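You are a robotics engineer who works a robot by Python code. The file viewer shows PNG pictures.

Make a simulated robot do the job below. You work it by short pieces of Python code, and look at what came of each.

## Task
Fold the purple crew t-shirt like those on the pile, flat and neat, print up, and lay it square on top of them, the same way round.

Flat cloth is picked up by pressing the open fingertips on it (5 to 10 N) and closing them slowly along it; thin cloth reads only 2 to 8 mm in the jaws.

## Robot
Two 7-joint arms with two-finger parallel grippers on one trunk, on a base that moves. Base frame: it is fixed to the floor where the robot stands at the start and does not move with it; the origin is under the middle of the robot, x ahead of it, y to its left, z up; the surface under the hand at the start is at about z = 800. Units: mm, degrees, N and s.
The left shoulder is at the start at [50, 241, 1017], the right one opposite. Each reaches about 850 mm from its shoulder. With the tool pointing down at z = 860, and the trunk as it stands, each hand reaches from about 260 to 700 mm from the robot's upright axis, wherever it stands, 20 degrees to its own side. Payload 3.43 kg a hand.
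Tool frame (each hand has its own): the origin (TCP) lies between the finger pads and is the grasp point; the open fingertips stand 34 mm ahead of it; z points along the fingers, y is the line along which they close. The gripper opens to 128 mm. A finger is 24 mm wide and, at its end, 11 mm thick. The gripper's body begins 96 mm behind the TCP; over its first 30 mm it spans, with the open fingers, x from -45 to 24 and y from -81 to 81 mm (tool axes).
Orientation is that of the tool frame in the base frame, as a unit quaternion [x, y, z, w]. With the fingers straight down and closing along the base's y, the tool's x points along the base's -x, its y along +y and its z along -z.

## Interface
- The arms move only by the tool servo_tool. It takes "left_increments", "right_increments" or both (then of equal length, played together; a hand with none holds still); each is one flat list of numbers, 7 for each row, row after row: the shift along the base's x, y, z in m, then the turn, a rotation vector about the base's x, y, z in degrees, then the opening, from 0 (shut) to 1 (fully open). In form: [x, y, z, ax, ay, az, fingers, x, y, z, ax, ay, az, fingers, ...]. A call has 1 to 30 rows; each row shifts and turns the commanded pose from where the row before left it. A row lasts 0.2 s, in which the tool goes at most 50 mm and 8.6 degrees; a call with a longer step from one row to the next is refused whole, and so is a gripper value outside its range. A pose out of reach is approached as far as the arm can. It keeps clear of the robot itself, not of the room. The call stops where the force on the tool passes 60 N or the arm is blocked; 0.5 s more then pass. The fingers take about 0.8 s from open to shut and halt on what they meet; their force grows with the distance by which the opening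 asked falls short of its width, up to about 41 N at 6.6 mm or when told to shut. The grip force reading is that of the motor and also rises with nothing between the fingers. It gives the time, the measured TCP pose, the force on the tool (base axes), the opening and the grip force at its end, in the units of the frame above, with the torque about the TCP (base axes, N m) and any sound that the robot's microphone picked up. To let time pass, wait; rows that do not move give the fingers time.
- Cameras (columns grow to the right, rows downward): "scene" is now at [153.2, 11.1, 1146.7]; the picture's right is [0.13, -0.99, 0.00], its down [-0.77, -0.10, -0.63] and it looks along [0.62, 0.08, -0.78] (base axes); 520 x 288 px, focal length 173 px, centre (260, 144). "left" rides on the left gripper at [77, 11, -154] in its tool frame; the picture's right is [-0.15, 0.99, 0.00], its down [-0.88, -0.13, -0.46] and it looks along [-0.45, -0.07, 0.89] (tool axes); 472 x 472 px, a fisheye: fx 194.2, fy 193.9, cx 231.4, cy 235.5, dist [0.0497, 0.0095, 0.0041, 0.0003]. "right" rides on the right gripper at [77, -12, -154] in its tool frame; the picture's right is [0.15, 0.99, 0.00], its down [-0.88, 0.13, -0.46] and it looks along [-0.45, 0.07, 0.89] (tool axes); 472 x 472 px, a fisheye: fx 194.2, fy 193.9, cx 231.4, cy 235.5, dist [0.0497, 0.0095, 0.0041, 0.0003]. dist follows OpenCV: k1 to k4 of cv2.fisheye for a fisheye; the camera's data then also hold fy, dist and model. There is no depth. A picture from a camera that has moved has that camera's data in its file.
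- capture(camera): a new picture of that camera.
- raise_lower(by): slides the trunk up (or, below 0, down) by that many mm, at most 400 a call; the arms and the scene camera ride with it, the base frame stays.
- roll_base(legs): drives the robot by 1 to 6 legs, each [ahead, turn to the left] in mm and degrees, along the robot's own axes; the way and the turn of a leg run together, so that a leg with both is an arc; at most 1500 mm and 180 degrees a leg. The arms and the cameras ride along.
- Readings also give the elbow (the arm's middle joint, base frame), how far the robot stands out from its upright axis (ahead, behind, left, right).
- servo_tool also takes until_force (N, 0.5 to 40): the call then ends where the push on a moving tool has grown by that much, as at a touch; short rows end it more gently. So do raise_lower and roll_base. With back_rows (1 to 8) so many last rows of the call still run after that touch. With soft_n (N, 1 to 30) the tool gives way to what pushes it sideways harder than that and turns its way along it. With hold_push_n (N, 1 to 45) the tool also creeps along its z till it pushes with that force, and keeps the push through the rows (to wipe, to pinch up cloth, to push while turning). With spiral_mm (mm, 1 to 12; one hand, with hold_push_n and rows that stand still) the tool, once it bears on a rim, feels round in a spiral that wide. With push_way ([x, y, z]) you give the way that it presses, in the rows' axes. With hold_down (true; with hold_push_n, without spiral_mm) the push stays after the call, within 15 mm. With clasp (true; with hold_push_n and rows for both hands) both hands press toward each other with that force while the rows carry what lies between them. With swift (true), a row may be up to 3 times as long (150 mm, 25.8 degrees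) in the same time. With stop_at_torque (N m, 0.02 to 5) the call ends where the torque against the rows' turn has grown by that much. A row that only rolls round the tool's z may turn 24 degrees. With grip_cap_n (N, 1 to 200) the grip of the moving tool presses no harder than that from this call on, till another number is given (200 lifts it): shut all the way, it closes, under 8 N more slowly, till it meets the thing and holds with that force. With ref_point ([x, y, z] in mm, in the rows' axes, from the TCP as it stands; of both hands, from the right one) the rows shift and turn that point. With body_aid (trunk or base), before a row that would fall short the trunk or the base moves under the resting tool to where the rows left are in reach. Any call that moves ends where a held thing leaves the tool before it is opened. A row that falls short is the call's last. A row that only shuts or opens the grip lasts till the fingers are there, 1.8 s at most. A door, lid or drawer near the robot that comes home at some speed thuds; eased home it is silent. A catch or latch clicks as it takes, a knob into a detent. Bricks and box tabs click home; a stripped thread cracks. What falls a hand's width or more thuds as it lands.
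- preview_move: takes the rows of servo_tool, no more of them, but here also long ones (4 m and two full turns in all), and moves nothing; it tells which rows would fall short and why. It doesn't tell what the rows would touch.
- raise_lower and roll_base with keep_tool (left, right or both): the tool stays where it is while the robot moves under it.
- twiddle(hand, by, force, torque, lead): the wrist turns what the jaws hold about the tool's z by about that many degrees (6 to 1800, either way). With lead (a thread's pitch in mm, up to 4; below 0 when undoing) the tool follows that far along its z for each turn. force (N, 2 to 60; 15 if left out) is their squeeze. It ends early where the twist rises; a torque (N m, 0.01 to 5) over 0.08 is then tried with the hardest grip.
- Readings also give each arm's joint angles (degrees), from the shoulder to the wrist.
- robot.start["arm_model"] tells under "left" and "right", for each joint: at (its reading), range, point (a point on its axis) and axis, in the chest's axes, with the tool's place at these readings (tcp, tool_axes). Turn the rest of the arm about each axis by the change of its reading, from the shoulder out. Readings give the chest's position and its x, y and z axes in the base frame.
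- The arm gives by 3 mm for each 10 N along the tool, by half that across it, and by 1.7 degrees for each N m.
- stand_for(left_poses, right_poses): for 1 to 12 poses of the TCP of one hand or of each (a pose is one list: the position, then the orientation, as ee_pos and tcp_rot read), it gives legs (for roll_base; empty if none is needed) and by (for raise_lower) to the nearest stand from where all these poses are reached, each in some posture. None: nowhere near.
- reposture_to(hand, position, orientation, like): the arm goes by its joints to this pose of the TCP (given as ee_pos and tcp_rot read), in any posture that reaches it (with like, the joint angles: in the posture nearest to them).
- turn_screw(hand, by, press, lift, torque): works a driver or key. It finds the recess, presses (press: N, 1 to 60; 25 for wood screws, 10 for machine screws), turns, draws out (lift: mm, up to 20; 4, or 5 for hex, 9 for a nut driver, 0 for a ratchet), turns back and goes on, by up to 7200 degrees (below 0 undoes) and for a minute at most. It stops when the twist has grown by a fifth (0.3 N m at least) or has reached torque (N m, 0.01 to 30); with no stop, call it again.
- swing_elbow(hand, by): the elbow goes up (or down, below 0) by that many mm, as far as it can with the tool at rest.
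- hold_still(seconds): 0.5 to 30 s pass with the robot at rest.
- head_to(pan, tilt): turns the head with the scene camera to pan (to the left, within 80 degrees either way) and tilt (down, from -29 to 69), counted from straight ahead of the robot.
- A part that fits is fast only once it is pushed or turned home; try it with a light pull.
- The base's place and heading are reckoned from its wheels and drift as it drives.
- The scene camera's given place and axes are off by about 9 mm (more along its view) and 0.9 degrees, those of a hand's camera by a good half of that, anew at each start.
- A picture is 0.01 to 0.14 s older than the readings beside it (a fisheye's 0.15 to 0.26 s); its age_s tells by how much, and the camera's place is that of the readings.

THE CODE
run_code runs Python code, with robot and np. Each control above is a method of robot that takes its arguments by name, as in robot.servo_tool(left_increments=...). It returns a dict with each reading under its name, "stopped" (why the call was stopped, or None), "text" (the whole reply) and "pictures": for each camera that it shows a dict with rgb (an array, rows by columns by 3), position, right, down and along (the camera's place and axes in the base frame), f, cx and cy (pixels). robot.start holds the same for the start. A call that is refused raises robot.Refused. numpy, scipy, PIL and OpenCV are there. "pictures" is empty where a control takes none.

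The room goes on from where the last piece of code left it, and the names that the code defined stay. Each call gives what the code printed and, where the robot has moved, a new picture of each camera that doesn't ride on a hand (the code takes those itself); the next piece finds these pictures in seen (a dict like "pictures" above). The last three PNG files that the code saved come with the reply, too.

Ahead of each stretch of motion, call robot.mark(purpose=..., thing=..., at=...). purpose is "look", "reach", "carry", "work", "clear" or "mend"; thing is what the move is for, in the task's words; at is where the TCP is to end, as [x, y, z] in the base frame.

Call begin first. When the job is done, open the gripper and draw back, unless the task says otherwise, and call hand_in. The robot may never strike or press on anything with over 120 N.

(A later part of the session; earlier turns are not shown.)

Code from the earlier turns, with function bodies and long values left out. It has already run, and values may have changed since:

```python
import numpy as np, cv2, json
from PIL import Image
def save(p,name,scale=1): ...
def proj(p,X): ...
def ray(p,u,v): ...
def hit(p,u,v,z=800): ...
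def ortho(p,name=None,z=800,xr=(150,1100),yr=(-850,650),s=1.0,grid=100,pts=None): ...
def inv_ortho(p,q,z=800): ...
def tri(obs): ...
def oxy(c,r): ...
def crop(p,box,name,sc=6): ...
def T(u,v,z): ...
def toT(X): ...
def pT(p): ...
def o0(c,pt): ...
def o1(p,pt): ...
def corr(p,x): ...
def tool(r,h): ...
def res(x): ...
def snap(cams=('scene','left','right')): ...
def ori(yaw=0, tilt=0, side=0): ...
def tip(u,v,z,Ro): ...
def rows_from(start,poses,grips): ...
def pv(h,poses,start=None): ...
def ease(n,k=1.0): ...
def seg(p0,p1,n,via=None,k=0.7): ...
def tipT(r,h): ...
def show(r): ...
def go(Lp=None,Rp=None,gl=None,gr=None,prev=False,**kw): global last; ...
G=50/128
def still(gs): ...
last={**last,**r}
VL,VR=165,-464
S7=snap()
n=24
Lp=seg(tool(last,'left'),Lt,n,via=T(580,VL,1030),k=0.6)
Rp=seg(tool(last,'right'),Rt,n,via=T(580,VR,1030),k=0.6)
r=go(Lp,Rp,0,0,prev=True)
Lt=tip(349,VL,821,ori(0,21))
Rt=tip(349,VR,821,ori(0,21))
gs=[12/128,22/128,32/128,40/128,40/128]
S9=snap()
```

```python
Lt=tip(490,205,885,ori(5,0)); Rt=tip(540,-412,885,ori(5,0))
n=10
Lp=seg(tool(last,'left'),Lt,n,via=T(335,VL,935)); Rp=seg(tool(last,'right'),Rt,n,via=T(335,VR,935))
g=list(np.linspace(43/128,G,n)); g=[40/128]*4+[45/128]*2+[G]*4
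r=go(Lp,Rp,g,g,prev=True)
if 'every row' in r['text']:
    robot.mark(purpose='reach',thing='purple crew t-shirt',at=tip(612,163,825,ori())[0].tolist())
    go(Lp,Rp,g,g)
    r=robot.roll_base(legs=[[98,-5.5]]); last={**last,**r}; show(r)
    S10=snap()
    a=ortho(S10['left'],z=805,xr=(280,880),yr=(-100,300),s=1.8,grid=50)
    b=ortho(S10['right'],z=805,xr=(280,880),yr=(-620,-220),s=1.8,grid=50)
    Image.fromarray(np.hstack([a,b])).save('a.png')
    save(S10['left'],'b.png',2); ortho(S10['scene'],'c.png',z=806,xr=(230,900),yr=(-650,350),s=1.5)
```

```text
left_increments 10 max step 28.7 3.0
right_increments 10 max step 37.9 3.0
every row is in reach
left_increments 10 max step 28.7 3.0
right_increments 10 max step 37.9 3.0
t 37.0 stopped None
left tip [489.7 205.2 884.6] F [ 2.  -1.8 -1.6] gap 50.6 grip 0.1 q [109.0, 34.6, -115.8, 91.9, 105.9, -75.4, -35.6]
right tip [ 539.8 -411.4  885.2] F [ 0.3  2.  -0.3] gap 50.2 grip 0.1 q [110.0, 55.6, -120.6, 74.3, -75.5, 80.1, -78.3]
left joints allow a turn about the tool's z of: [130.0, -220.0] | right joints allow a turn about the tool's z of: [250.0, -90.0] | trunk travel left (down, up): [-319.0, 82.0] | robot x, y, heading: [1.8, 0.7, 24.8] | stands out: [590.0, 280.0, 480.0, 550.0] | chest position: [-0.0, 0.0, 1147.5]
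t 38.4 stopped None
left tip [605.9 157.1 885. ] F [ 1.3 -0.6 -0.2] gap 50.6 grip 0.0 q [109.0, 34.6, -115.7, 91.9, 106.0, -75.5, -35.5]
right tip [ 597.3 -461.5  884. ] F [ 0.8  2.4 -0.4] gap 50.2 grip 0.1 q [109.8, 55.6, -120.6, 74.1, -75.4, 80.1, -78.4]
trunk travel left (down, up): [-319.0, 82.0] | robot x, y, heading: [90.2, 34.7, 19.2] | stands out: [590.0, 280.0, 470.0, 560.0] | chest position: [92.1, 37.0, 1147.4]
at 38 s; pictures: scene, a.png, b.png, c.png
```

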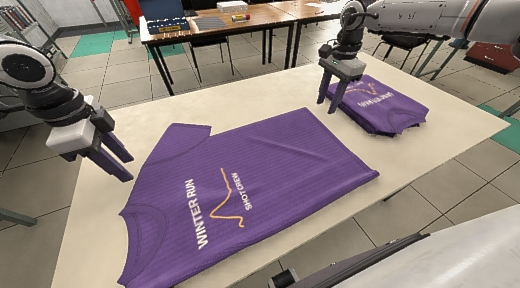

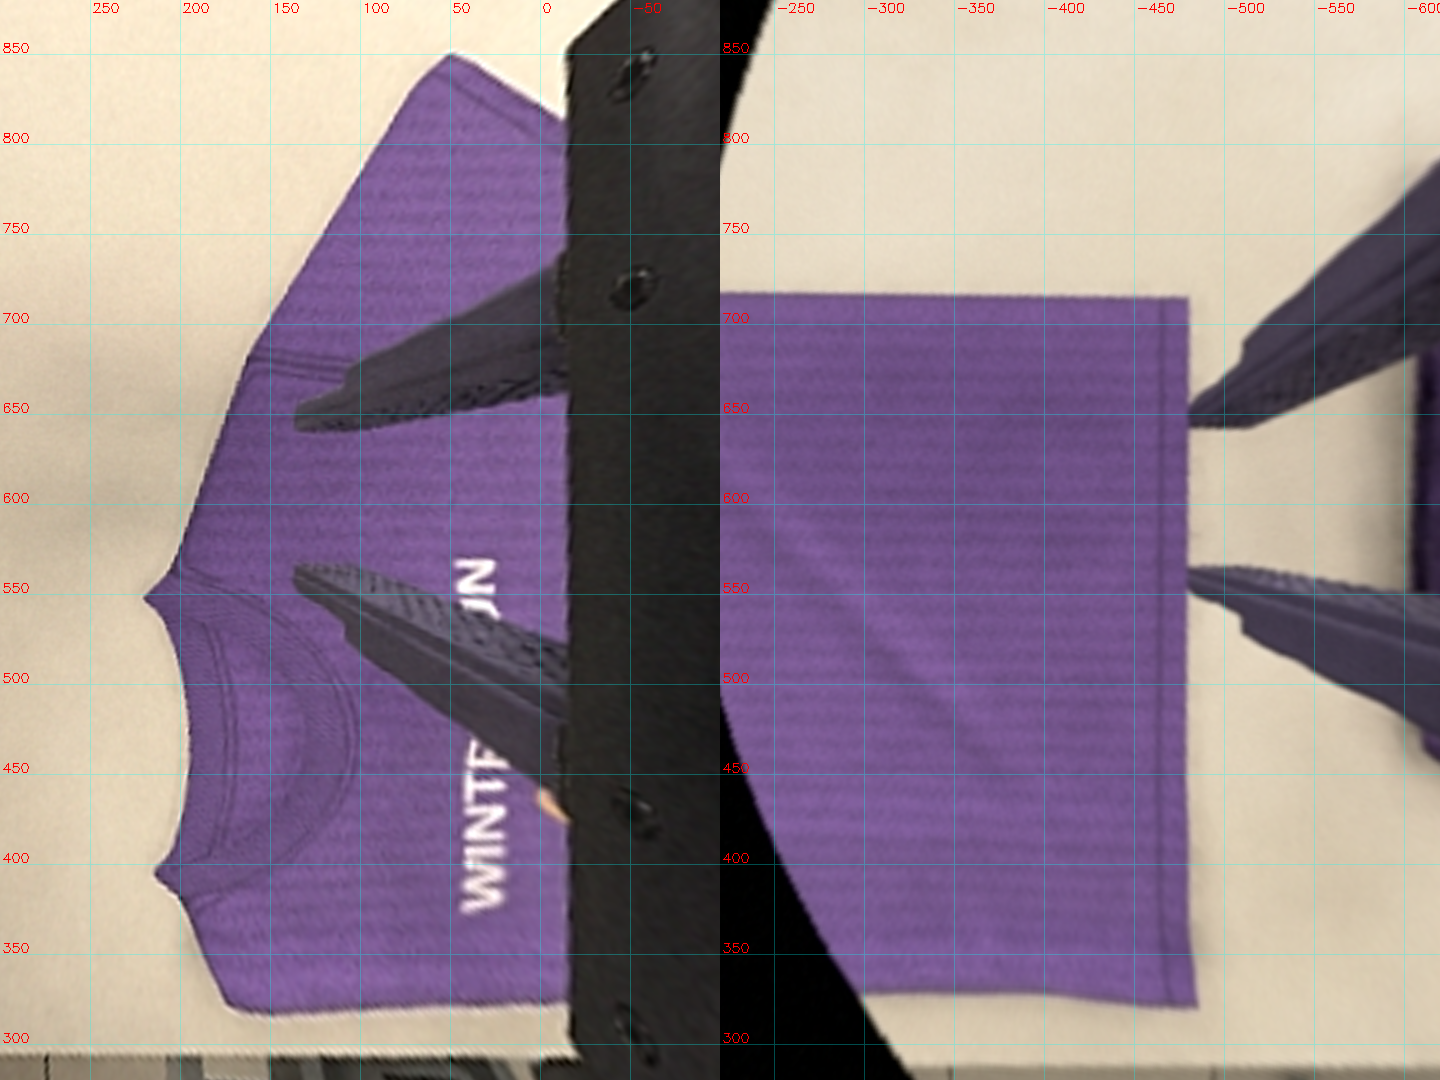

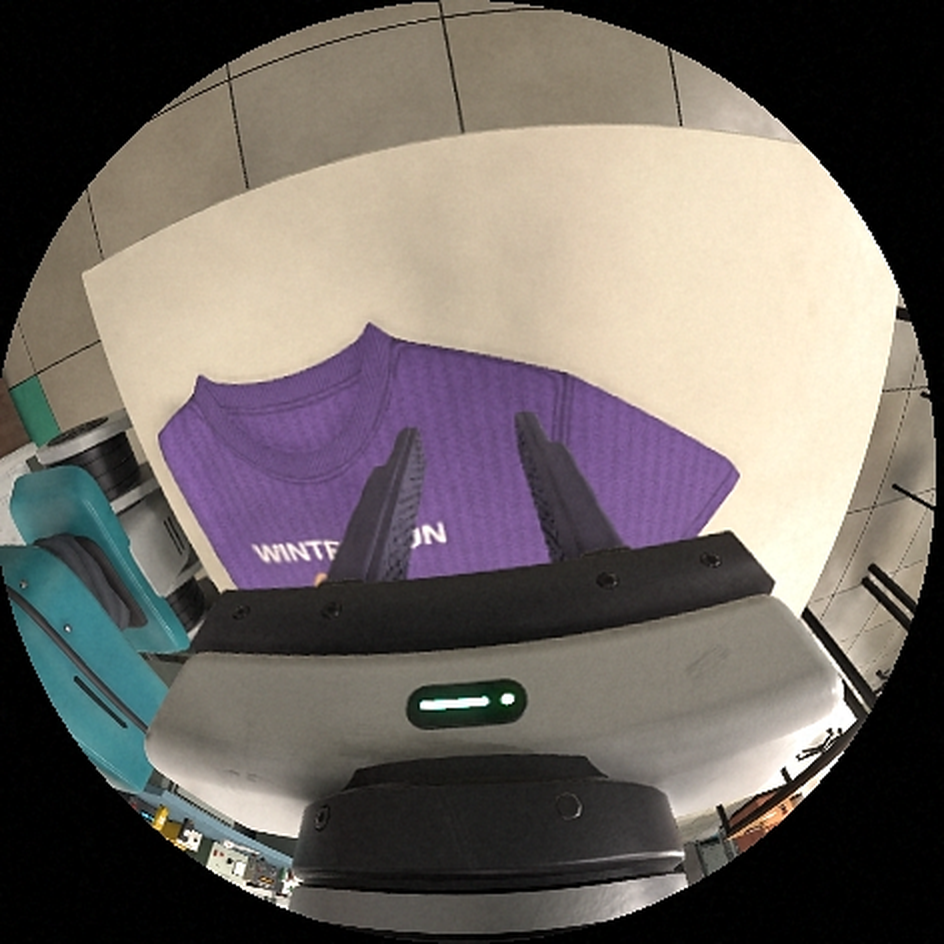

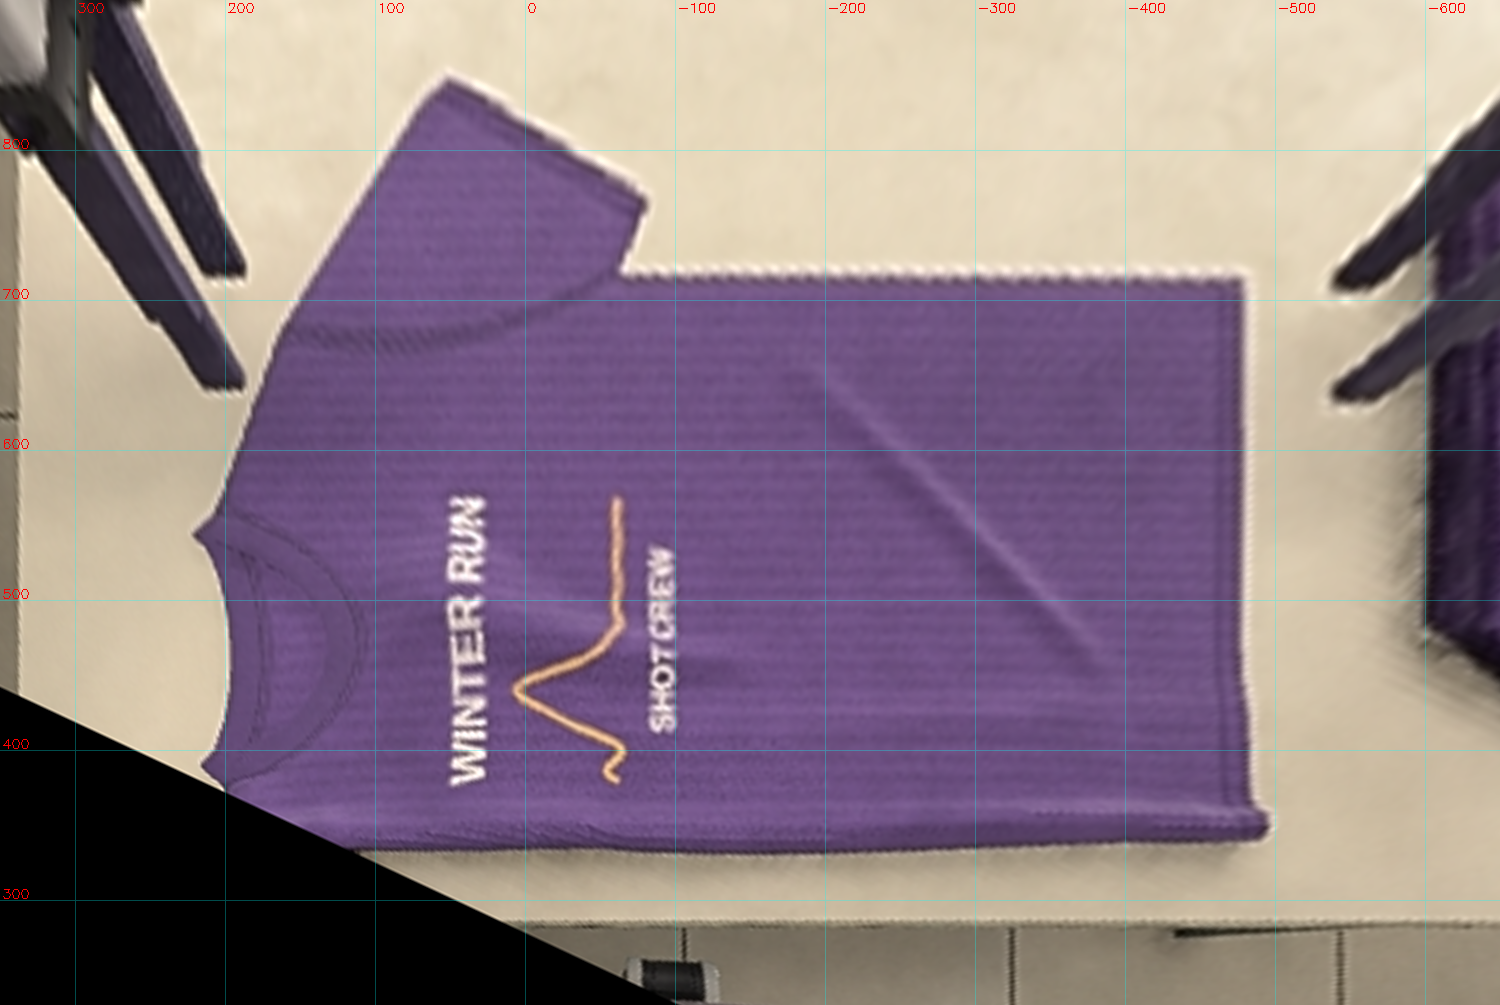

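```python
VL,VR=161,-460
Lt=tip(614,VL,805,ori()); Rt=tip(609,VR,805,ori())
robot.mark(purpose='reach',thing='purple crew t-shirt',at=Lt[0].tolist())
go(seg(tool(last,'left'),Lt,7,via=T(614,VL,880),k=0.9),seg(tool(last,'right'),Rt,7,via=T(609,VR,880),k=0.9),G,G)
robot.mark(purpose='work',thing='purple crew t-shirt',at=Lt[0].tolist())
r=robot.servo_tool(left_increments=still([G]*4),right_increments=still([G]*4),hold_push_n=7); last={**last,**r}; show(r)
if min(r['left_wrist_force'][2],r['right_wrist_force'][2])>4.5:
    gs=[g/128 for g in (44,38,32,26,20,14,0,0)]
    r=robot.servo_tool(left_increments=still(gs),right_increments=still(gs),hold_push_n=7); last={**last,**r}; show(r)
S11=snap()
save(S11['left'],'a.png',2); save(S11['right'],'b.png',2); ortho(S11['scene'],'c.png',z=806,xr=(230,900),yr=(-650,350),s=1.5)
```

```text
left_increments 7 max step 17.3 0.1
right_increments 7 max step 17.1 0.1
t 40.2 stopped None
left tip [614.2 160.8 805.2] F [1.8 0.4 1.5] gap 50.6 grip 0.1 q [100.7, 32.7, -119.1, 88.6, 100.3, -67.4, -35.3]
right tip [ 609.3 -459.7  805.3] F [-0.3  1.2  1.1] gap 50.2 grip 0.1 q [99.3, 52.4, -120.5, 69.5, -76.3, 70.7, -80.0]
left joints allow a turn about the tool's z of: [130.0, -210.0] | right joints allow a turn about the tool's z of: [250.0, -90.0] | trunk travel left (down, up): [-319.0, 82.0] | robot x, y, heading: [90.6, 34.9, 19.2] | stands out: [600.0, 280.0, 470.0, 540.0] | chest position: [92.0, 37.3, 1147.2]
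t 41.2 stopped None
left tip [614.4 160.6 802.5] F [ 1.1 -0.8  8.1] gap 50.6 grip 0.1 q [100.2, 32.6, -119.0, 88.3, 100.0, -67.1, -35.4]
right tip [ 609.2 -459.6  802.9] F [-0.3 -0.3  7.4] gap 50.2 grip 0.3 q [98.8, 52.2, -120.4, 69.2, -76.3, 70.3, -80.0]
left joints allow a turn about the tool's z of: [130.0, -210.0] | right joints allow a turn about the tool's z of: [250.0, -90.0] | trunk travel left (down, up): [-319.0, 82.0] | robot x, y, heading: [90.6, 34.9, 19.2] | stands out: [600.0, 280.0, 470.0, 540.0] | chest position: [91.0, 37.0, 1147.5]
t 48.6 stopped None
left tip [614.3 160.1 802.7] F [ 1.4 -2.7  6.8] gap 4.8 grip 9.5 q [100.1, 33.0, -118.7, 88.8, 99.7, -66.8, -35.3]
right tip [ 609.4 -459.4  803. ] F [0.6 0.4 7.1] gap 4.5 grip 7.1 q [98.7, 52.5, -120.1, 69.3, -76.2, 70.1, -80.1]
left joints allow a turn about the tool's z of: [130.0, -210.0] | right joints allow a turn about the tool's z of: [250.0, -90.0] | trunk travel left (down, up): [-319.0, 82.0] | robot x, y, heading: [90.6, 34.9, 19.2] | stands out: [600.0, 280.0, 470.0, 540.0] | chest position: [91.1, 36.9, 1147.3]
at 49 s; pictures: scene, a.png, b.png, c.png
```

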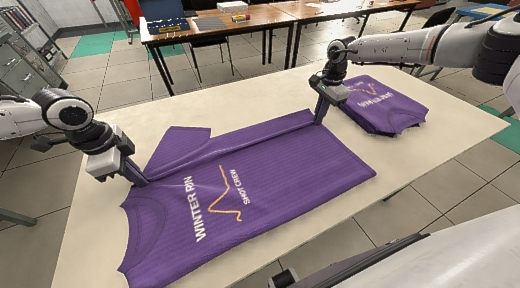

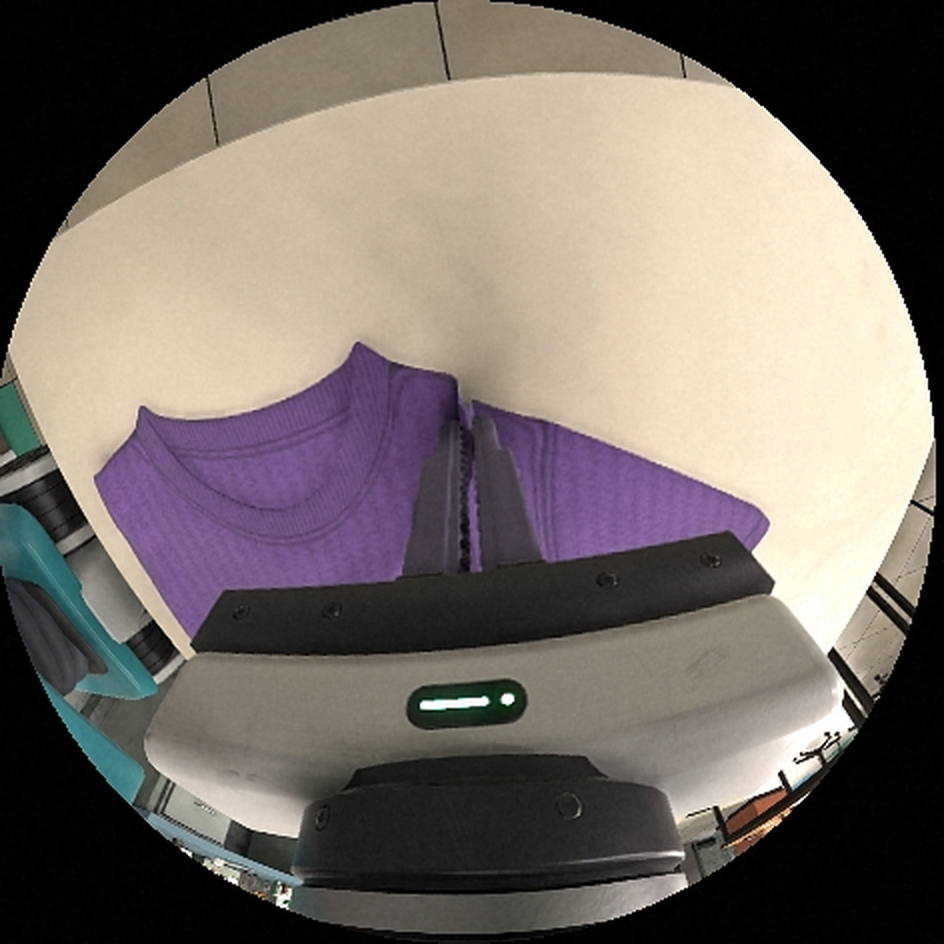

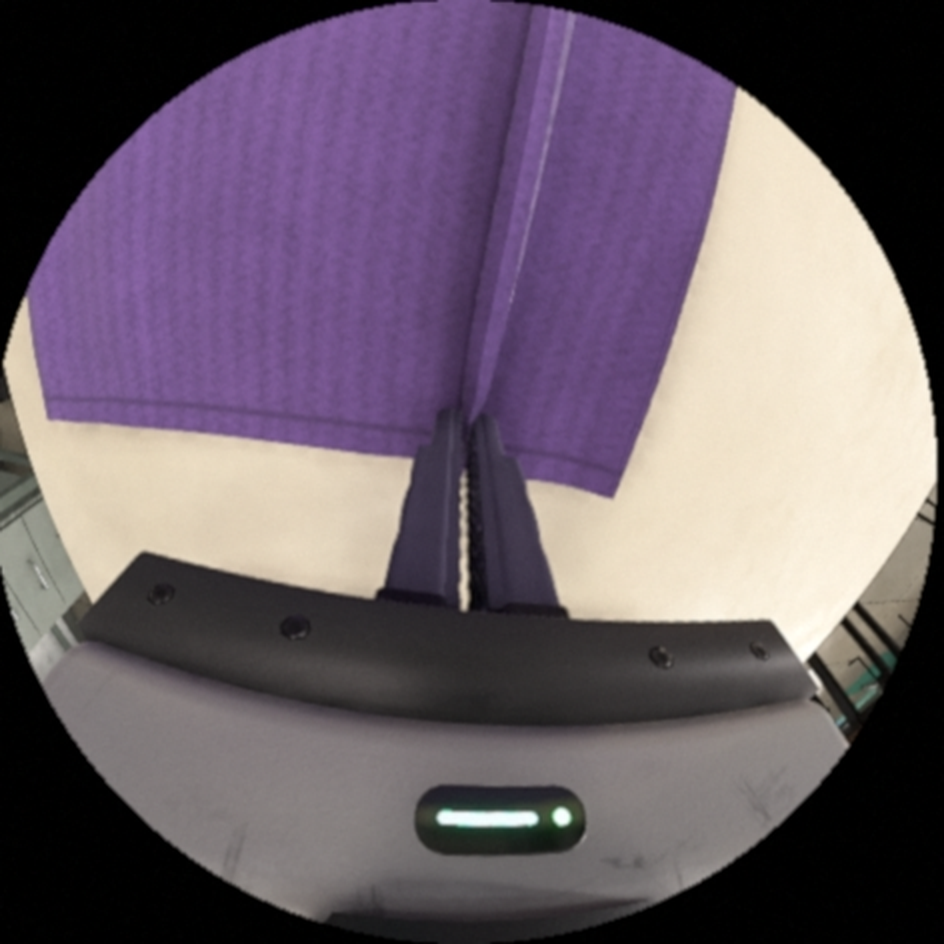

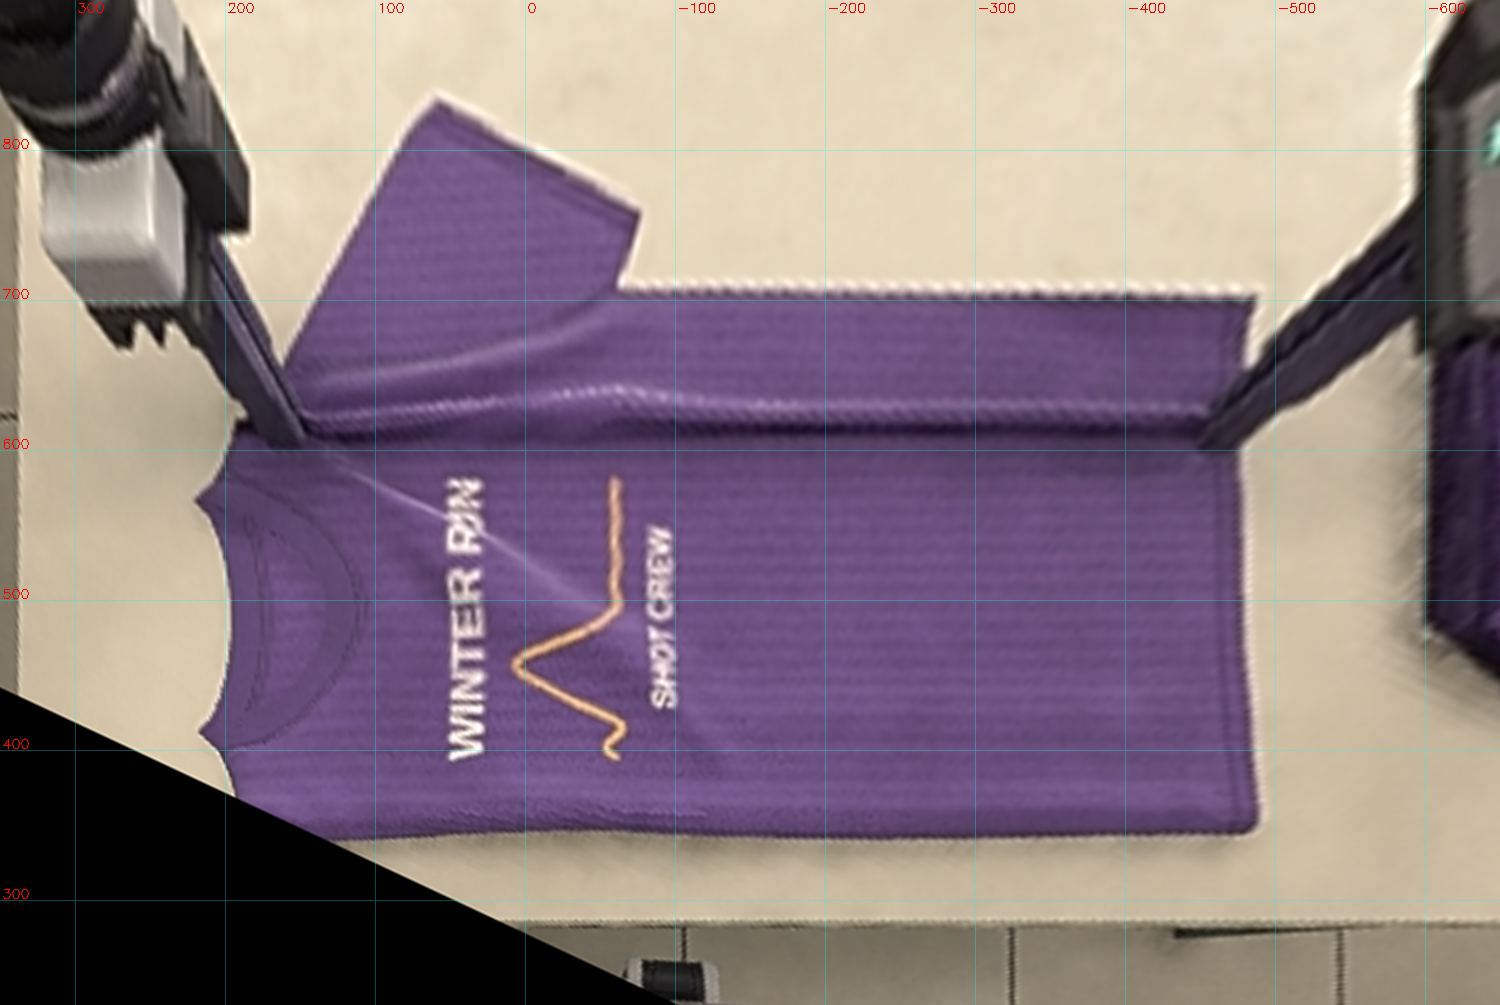

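```python
VL,VR=162,-462
Lt=tip(362,VL,1046,ori(0,-8)); Rt=tip(357,VR,1046,ori(0,-8))
n=22
Lp=seg(tool(last,'left'),Lt,n,via=T(590,VL,1022),k=0.8); Rp=seg(tool(last,'right'),Rt,n,via=T(585,VR,1022),k=0.8)
r=go(Lp,Rp,0,0,prev=True)
if 'every row' in r['text']:
    robot.mark(purpose='work',thing='purple crew t-shirt',at=Lt[0].tolist())
    r=robot.servo_tool(left_increments=still([0]),right_increments=still([0])); last={**last,**r}; show(r)
    go(Lp,Rp,0,0)
    S12=snap()
    save(S12['left'],'a.png',2); save(S12['right'],'b.png',2); save(S12['scene'],'c.png',3)
```

```text
left_increments 22 max step 23.4 0.5
right_increments 22 max step 23.3 0.6
right hand would fall short: row 20, 21, 22 (row 20: joint 1, 3, 6 at its end (1 is at the shoulder); short by 10.0 mm and 0.0 degrees; another posture of the arm reaches the last pose; with body_aid the robot looks for a place from which the rows are in reach)
at 49 s; pictures: scene
```

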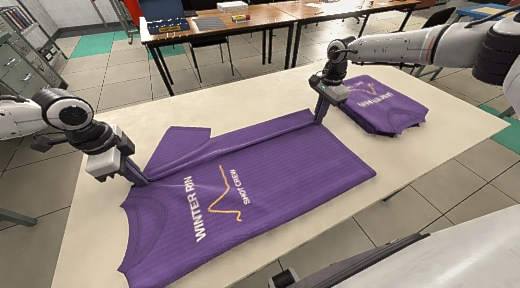

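```python
for tl in (0,8,15):
    Lt=tip(362,VL,1046,ori(0,tl)); Rt=tip(357,VR,1046,ori(0,tl))
    Le=tip(598,VL,816,ori(0,-15)); Re=tip(593,VR,816,ori(0,-15))
    Lp=seg(tool(last,'left'),Lt,15,via=T(590,VL,1022),k=0.8)+seg(Lt,Le,12); Rp=seg(tool(last,'right'),Rt,15,via=T(585,VR,1022),k=0.8)+seg(Rt,Re,12)
    print(tl); r=go(Lp,Rp,0,0,prev=True)
```

```text
0
left_increments 27 max step 38.9 1.7
right_increments 27 max step 38.9 1.7
right hand would fall short: row 13, 14, 15 (row 13: joint 1, 6 at its end (1 is at the shoulder); short by 10.0 mm and 0.0 degrees; another posture of the arm reaches the last pose; with body_aid the robot looks for a place from which the rows are in reach)
8
left_increments 27 max step 39.3 2.7
right_increments 27 max step 39.3 2.7
every row is in reach
15
left_increments 27 max step 39.6 3.5
right_increments 27 max step 39.6 3.5
left hand would fall short: row 14, 15 (row 14: joint 4 at its end (1 is at the shoulder); short by 8.0 mm and 0.0 degrees; another posture of the arm reaches the last pose; with body_aid the robot looks for a place from which the rows are in reach)
at 49 s; pictures: scene
```

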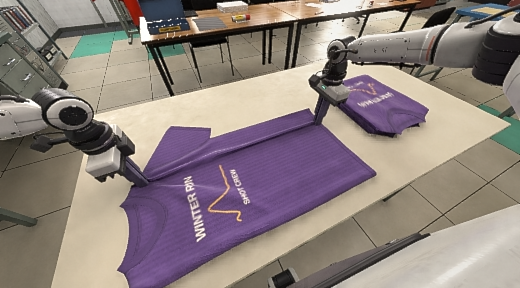

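```python
Lt=tip(362,VL,1046,ori(0,6)); Rt=tip(357,VR,1046,ori(0,9))
n=22
Lp=seg(tool(last,'left'),Lt,n,via=T(590,VL,1022),k=0.8); Rp=seg(tool(last,'right'),Rt,n,via=T(585,VR,1022),k=0.8)
Lp=[tool(last,'left')]*2+Lp; Rp=[tool(last,'right')]*2+Rp
r=go(Lp,Rp,0,0,prev=True)
if 'every row' in r['text']:
    robot.mark(purpose='work',thing='purple crew t-shirt',at=Lt[0].tolist())
    go(Lp,Rp,0,0)
    S12=snap()
    save(S12['left'],'a.png',2); save(S12['right'],'b.png',2); save(S12['scene'],'c.png',3)
```

```text
left_increments 24 max step 23.9 0.4
right_increments 24 max step 24.0 0.6
every row is in reach
left_increments 24 max step 23.9 0.4
right_increments 24 max step 24.0 0.6
t 53.9 stopped None
left tip [ 362.2  162.6 1040.8] F [ 2.6 -1.8 -1.2] gap 4.5 grip 8.6 q [142.0, 51.2, -99.8, 139.4, 128.8, -87.3, -2.5]
right tip [ 356.9 -462.7 1043.5] F [ 3.1  2.2 -0.9] gap 4.5 grip 6.9 q [109.5, 100.1, -71.5, 122.7, -74.4, 115.3, -67.0]
left joints allow a turn about the tool's z of: [190.0, -90.0] | right joints allow a turn about the tool's z of: [240.0, -100.0] | trunk travel left (down, up): [-319.0, 82.0] | robot x, y, heading: [90.6, 34.9, 19.2] | stands out: [330.0, 280.0, 530.0, 610.0] | chest position: [92.2, 37.3, 1147.1]
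at 54 s; pictures: scene, a.png, b.png, c.png
```

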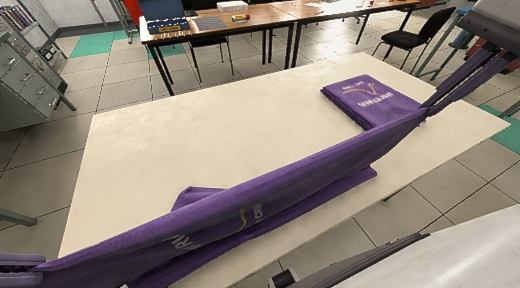

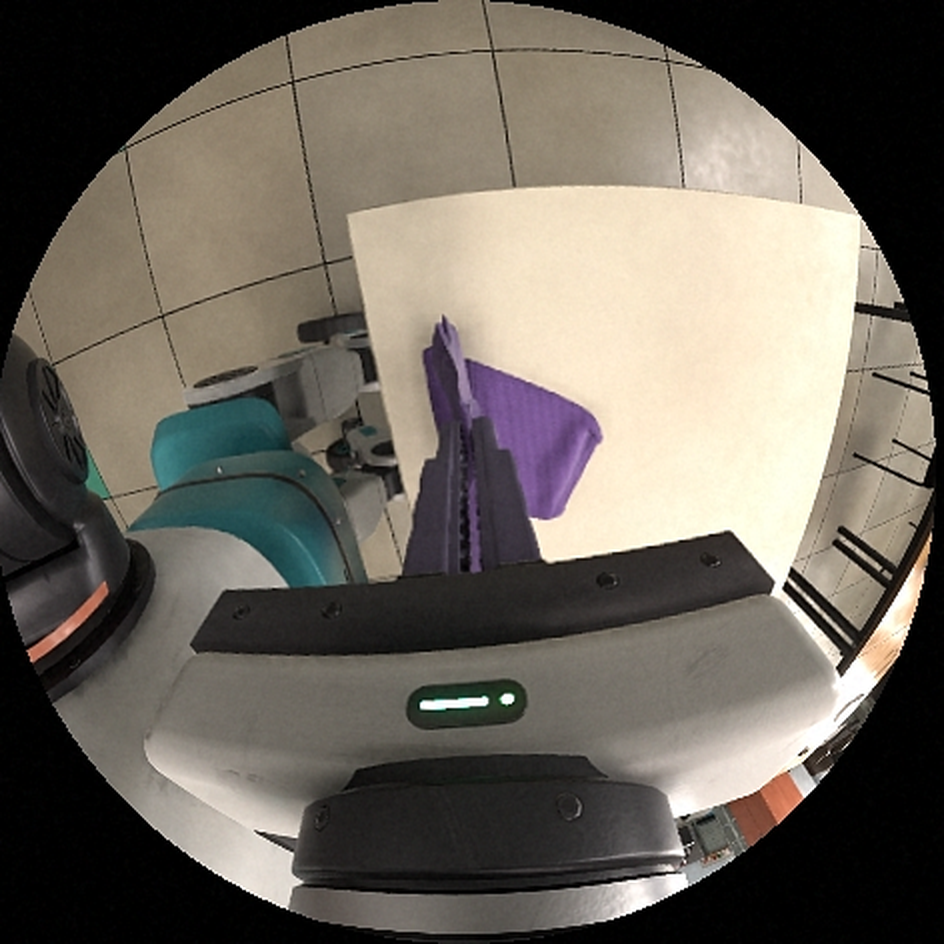

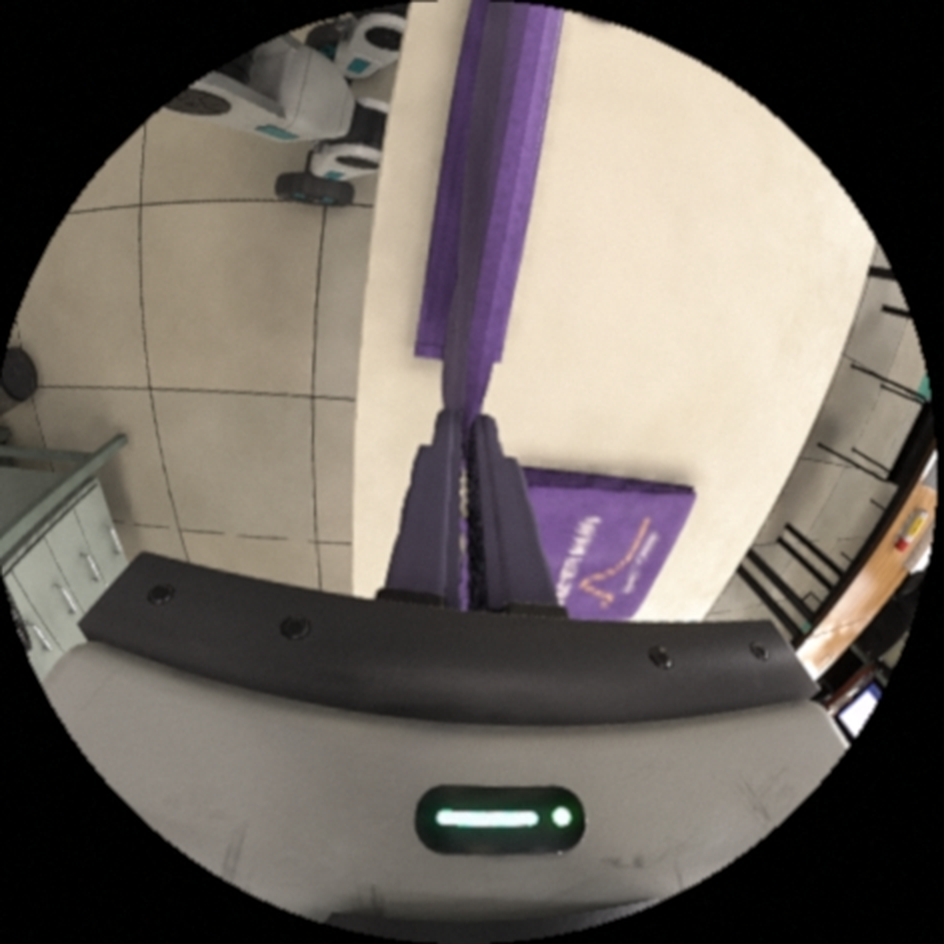

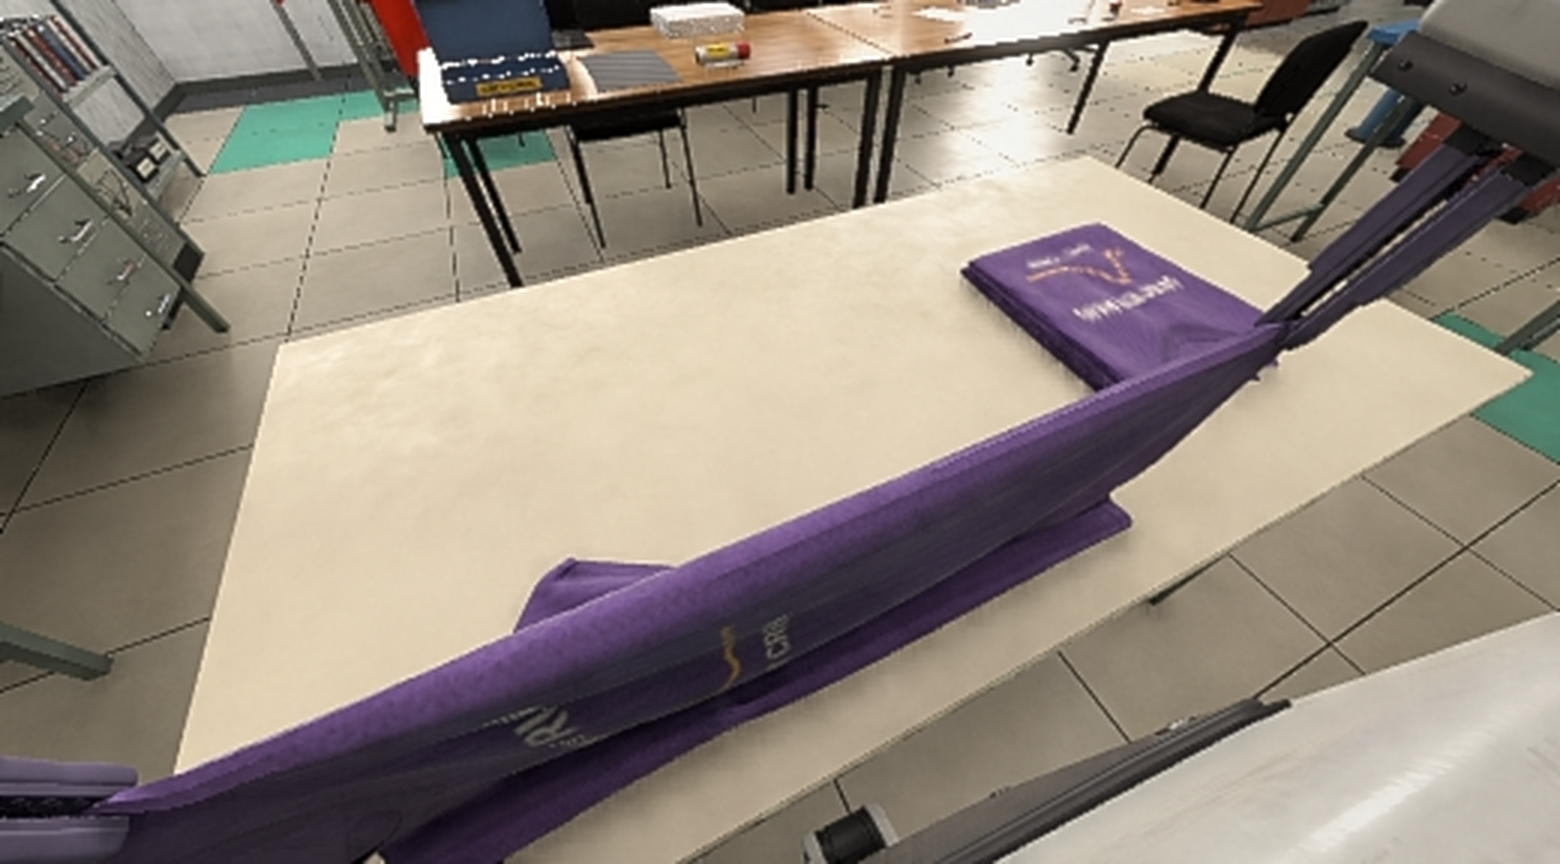

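```python
crop(S12['left'],(190,140,320,290),'a.png',8)
ortho(S12['left'],'b.png',z=804,xr=(260,660),yr=(-150,300),s=2.5,grid=50)
ortho(S12['right'],'c.png',z=804,xr=(260,660),yr=(-550,100),s=2.2,grid=50)
```

```text
at 54 s; pictures: a.png, b.png, c.png
```

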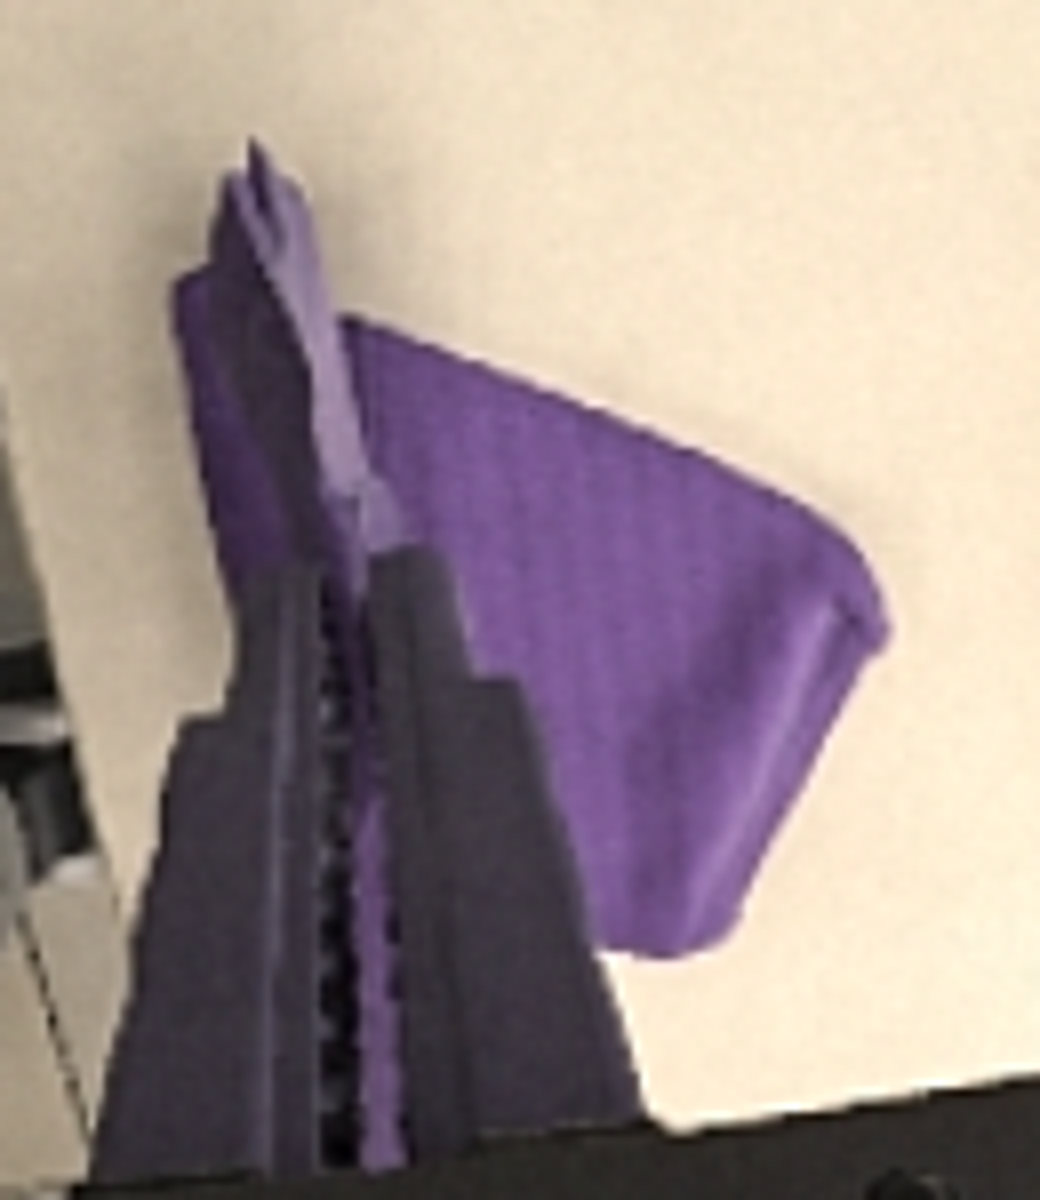

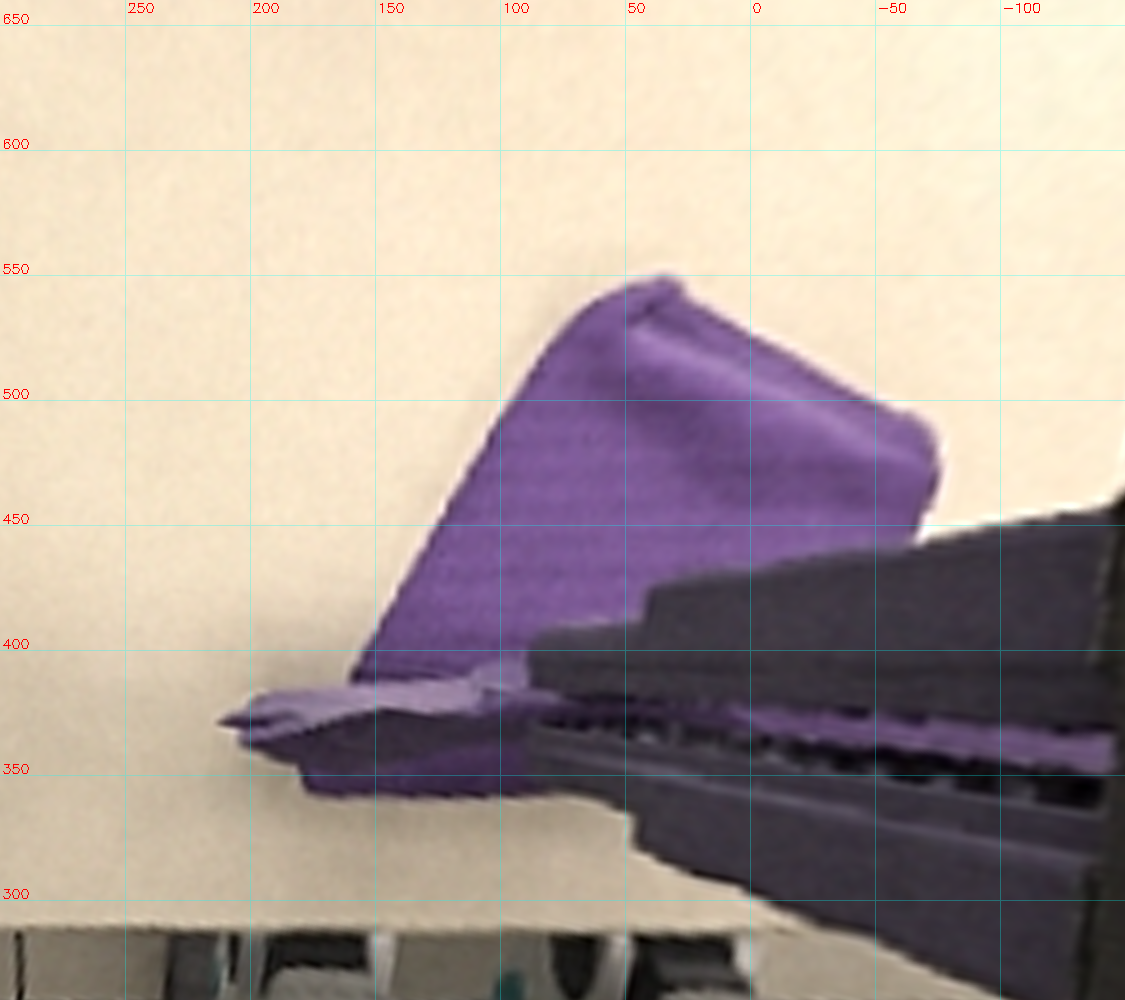

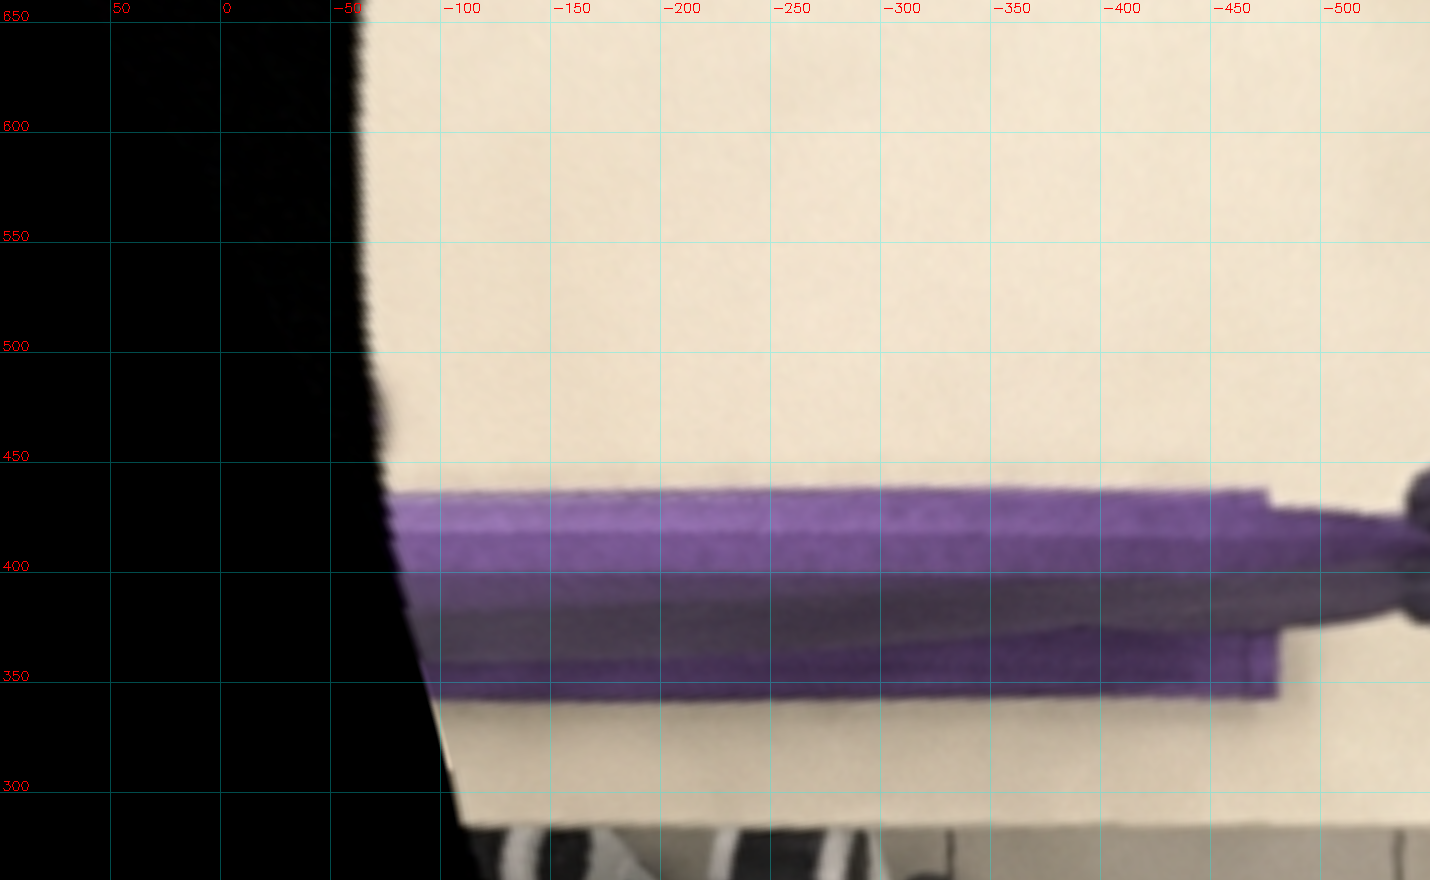

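```python
Le=tip(599,VL,817,ori(0,-17)); Re=tip(595,VR,817,ori(0,-17))
n=22
Lp=seg(tool(last,'left'),Le,n,k=0.6); Rp=seg(tool(last,'right'),Re,n,k=0.6)
r=go(Lp,Rp,0,0,prev=True)
if 'every row' in r['text']:
    robot.mark(purpose='work',thing='purple crew t-shirt',at=Le[0].tolist())
    go(Lp,Rp,0,0)
    S13=snap()
    save(S13['left'],'a.png',2); save(S13['right'],'b.png',2); ortho(S13['scene'],'c.png',z=808,xr=(230,800),yr=(-650,350),s=1.5)
```

```text
left_increments 22 max step 20.5 1.4
right_increments 22 max step 20.7 1.5
every row is in reach
left_increments 22 max step 20.5 1.4
right_increments 22 max step 20.7 1.5
t 59.7 stopped None
left tip [598.4 161.7 816.7] F [ 0.2 -1.2 -0.2] gap 4.5 grip 9.3 q [95.6, 26.4, -114.6, 69.3, 114.8, -83.7, -50.0]
right tip [ 594.8 -461.9  817.6] F [-0.7  1.   1. ] gap 4.5 grip 6.7 q [83.5, 39.7, -92.5, 42.4, -88.7, 98.6, -90.3]
left joints allow a turn about the tool's z of: [120.0, -230.0] | right joints allow a turn about the tool's z of: [260.0, -80.0] | trunk travel left (down, up): [-319.0, 82.0] | robot x, y, heading: [90.6, 34.9, 19.2] | stands out: [640.0, 280.0, 440.0, 480.0] | chest position: [92.0, 37.2, 1147.4]
at 60 s; pictures: scene, a.png, b.png, c.png
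```

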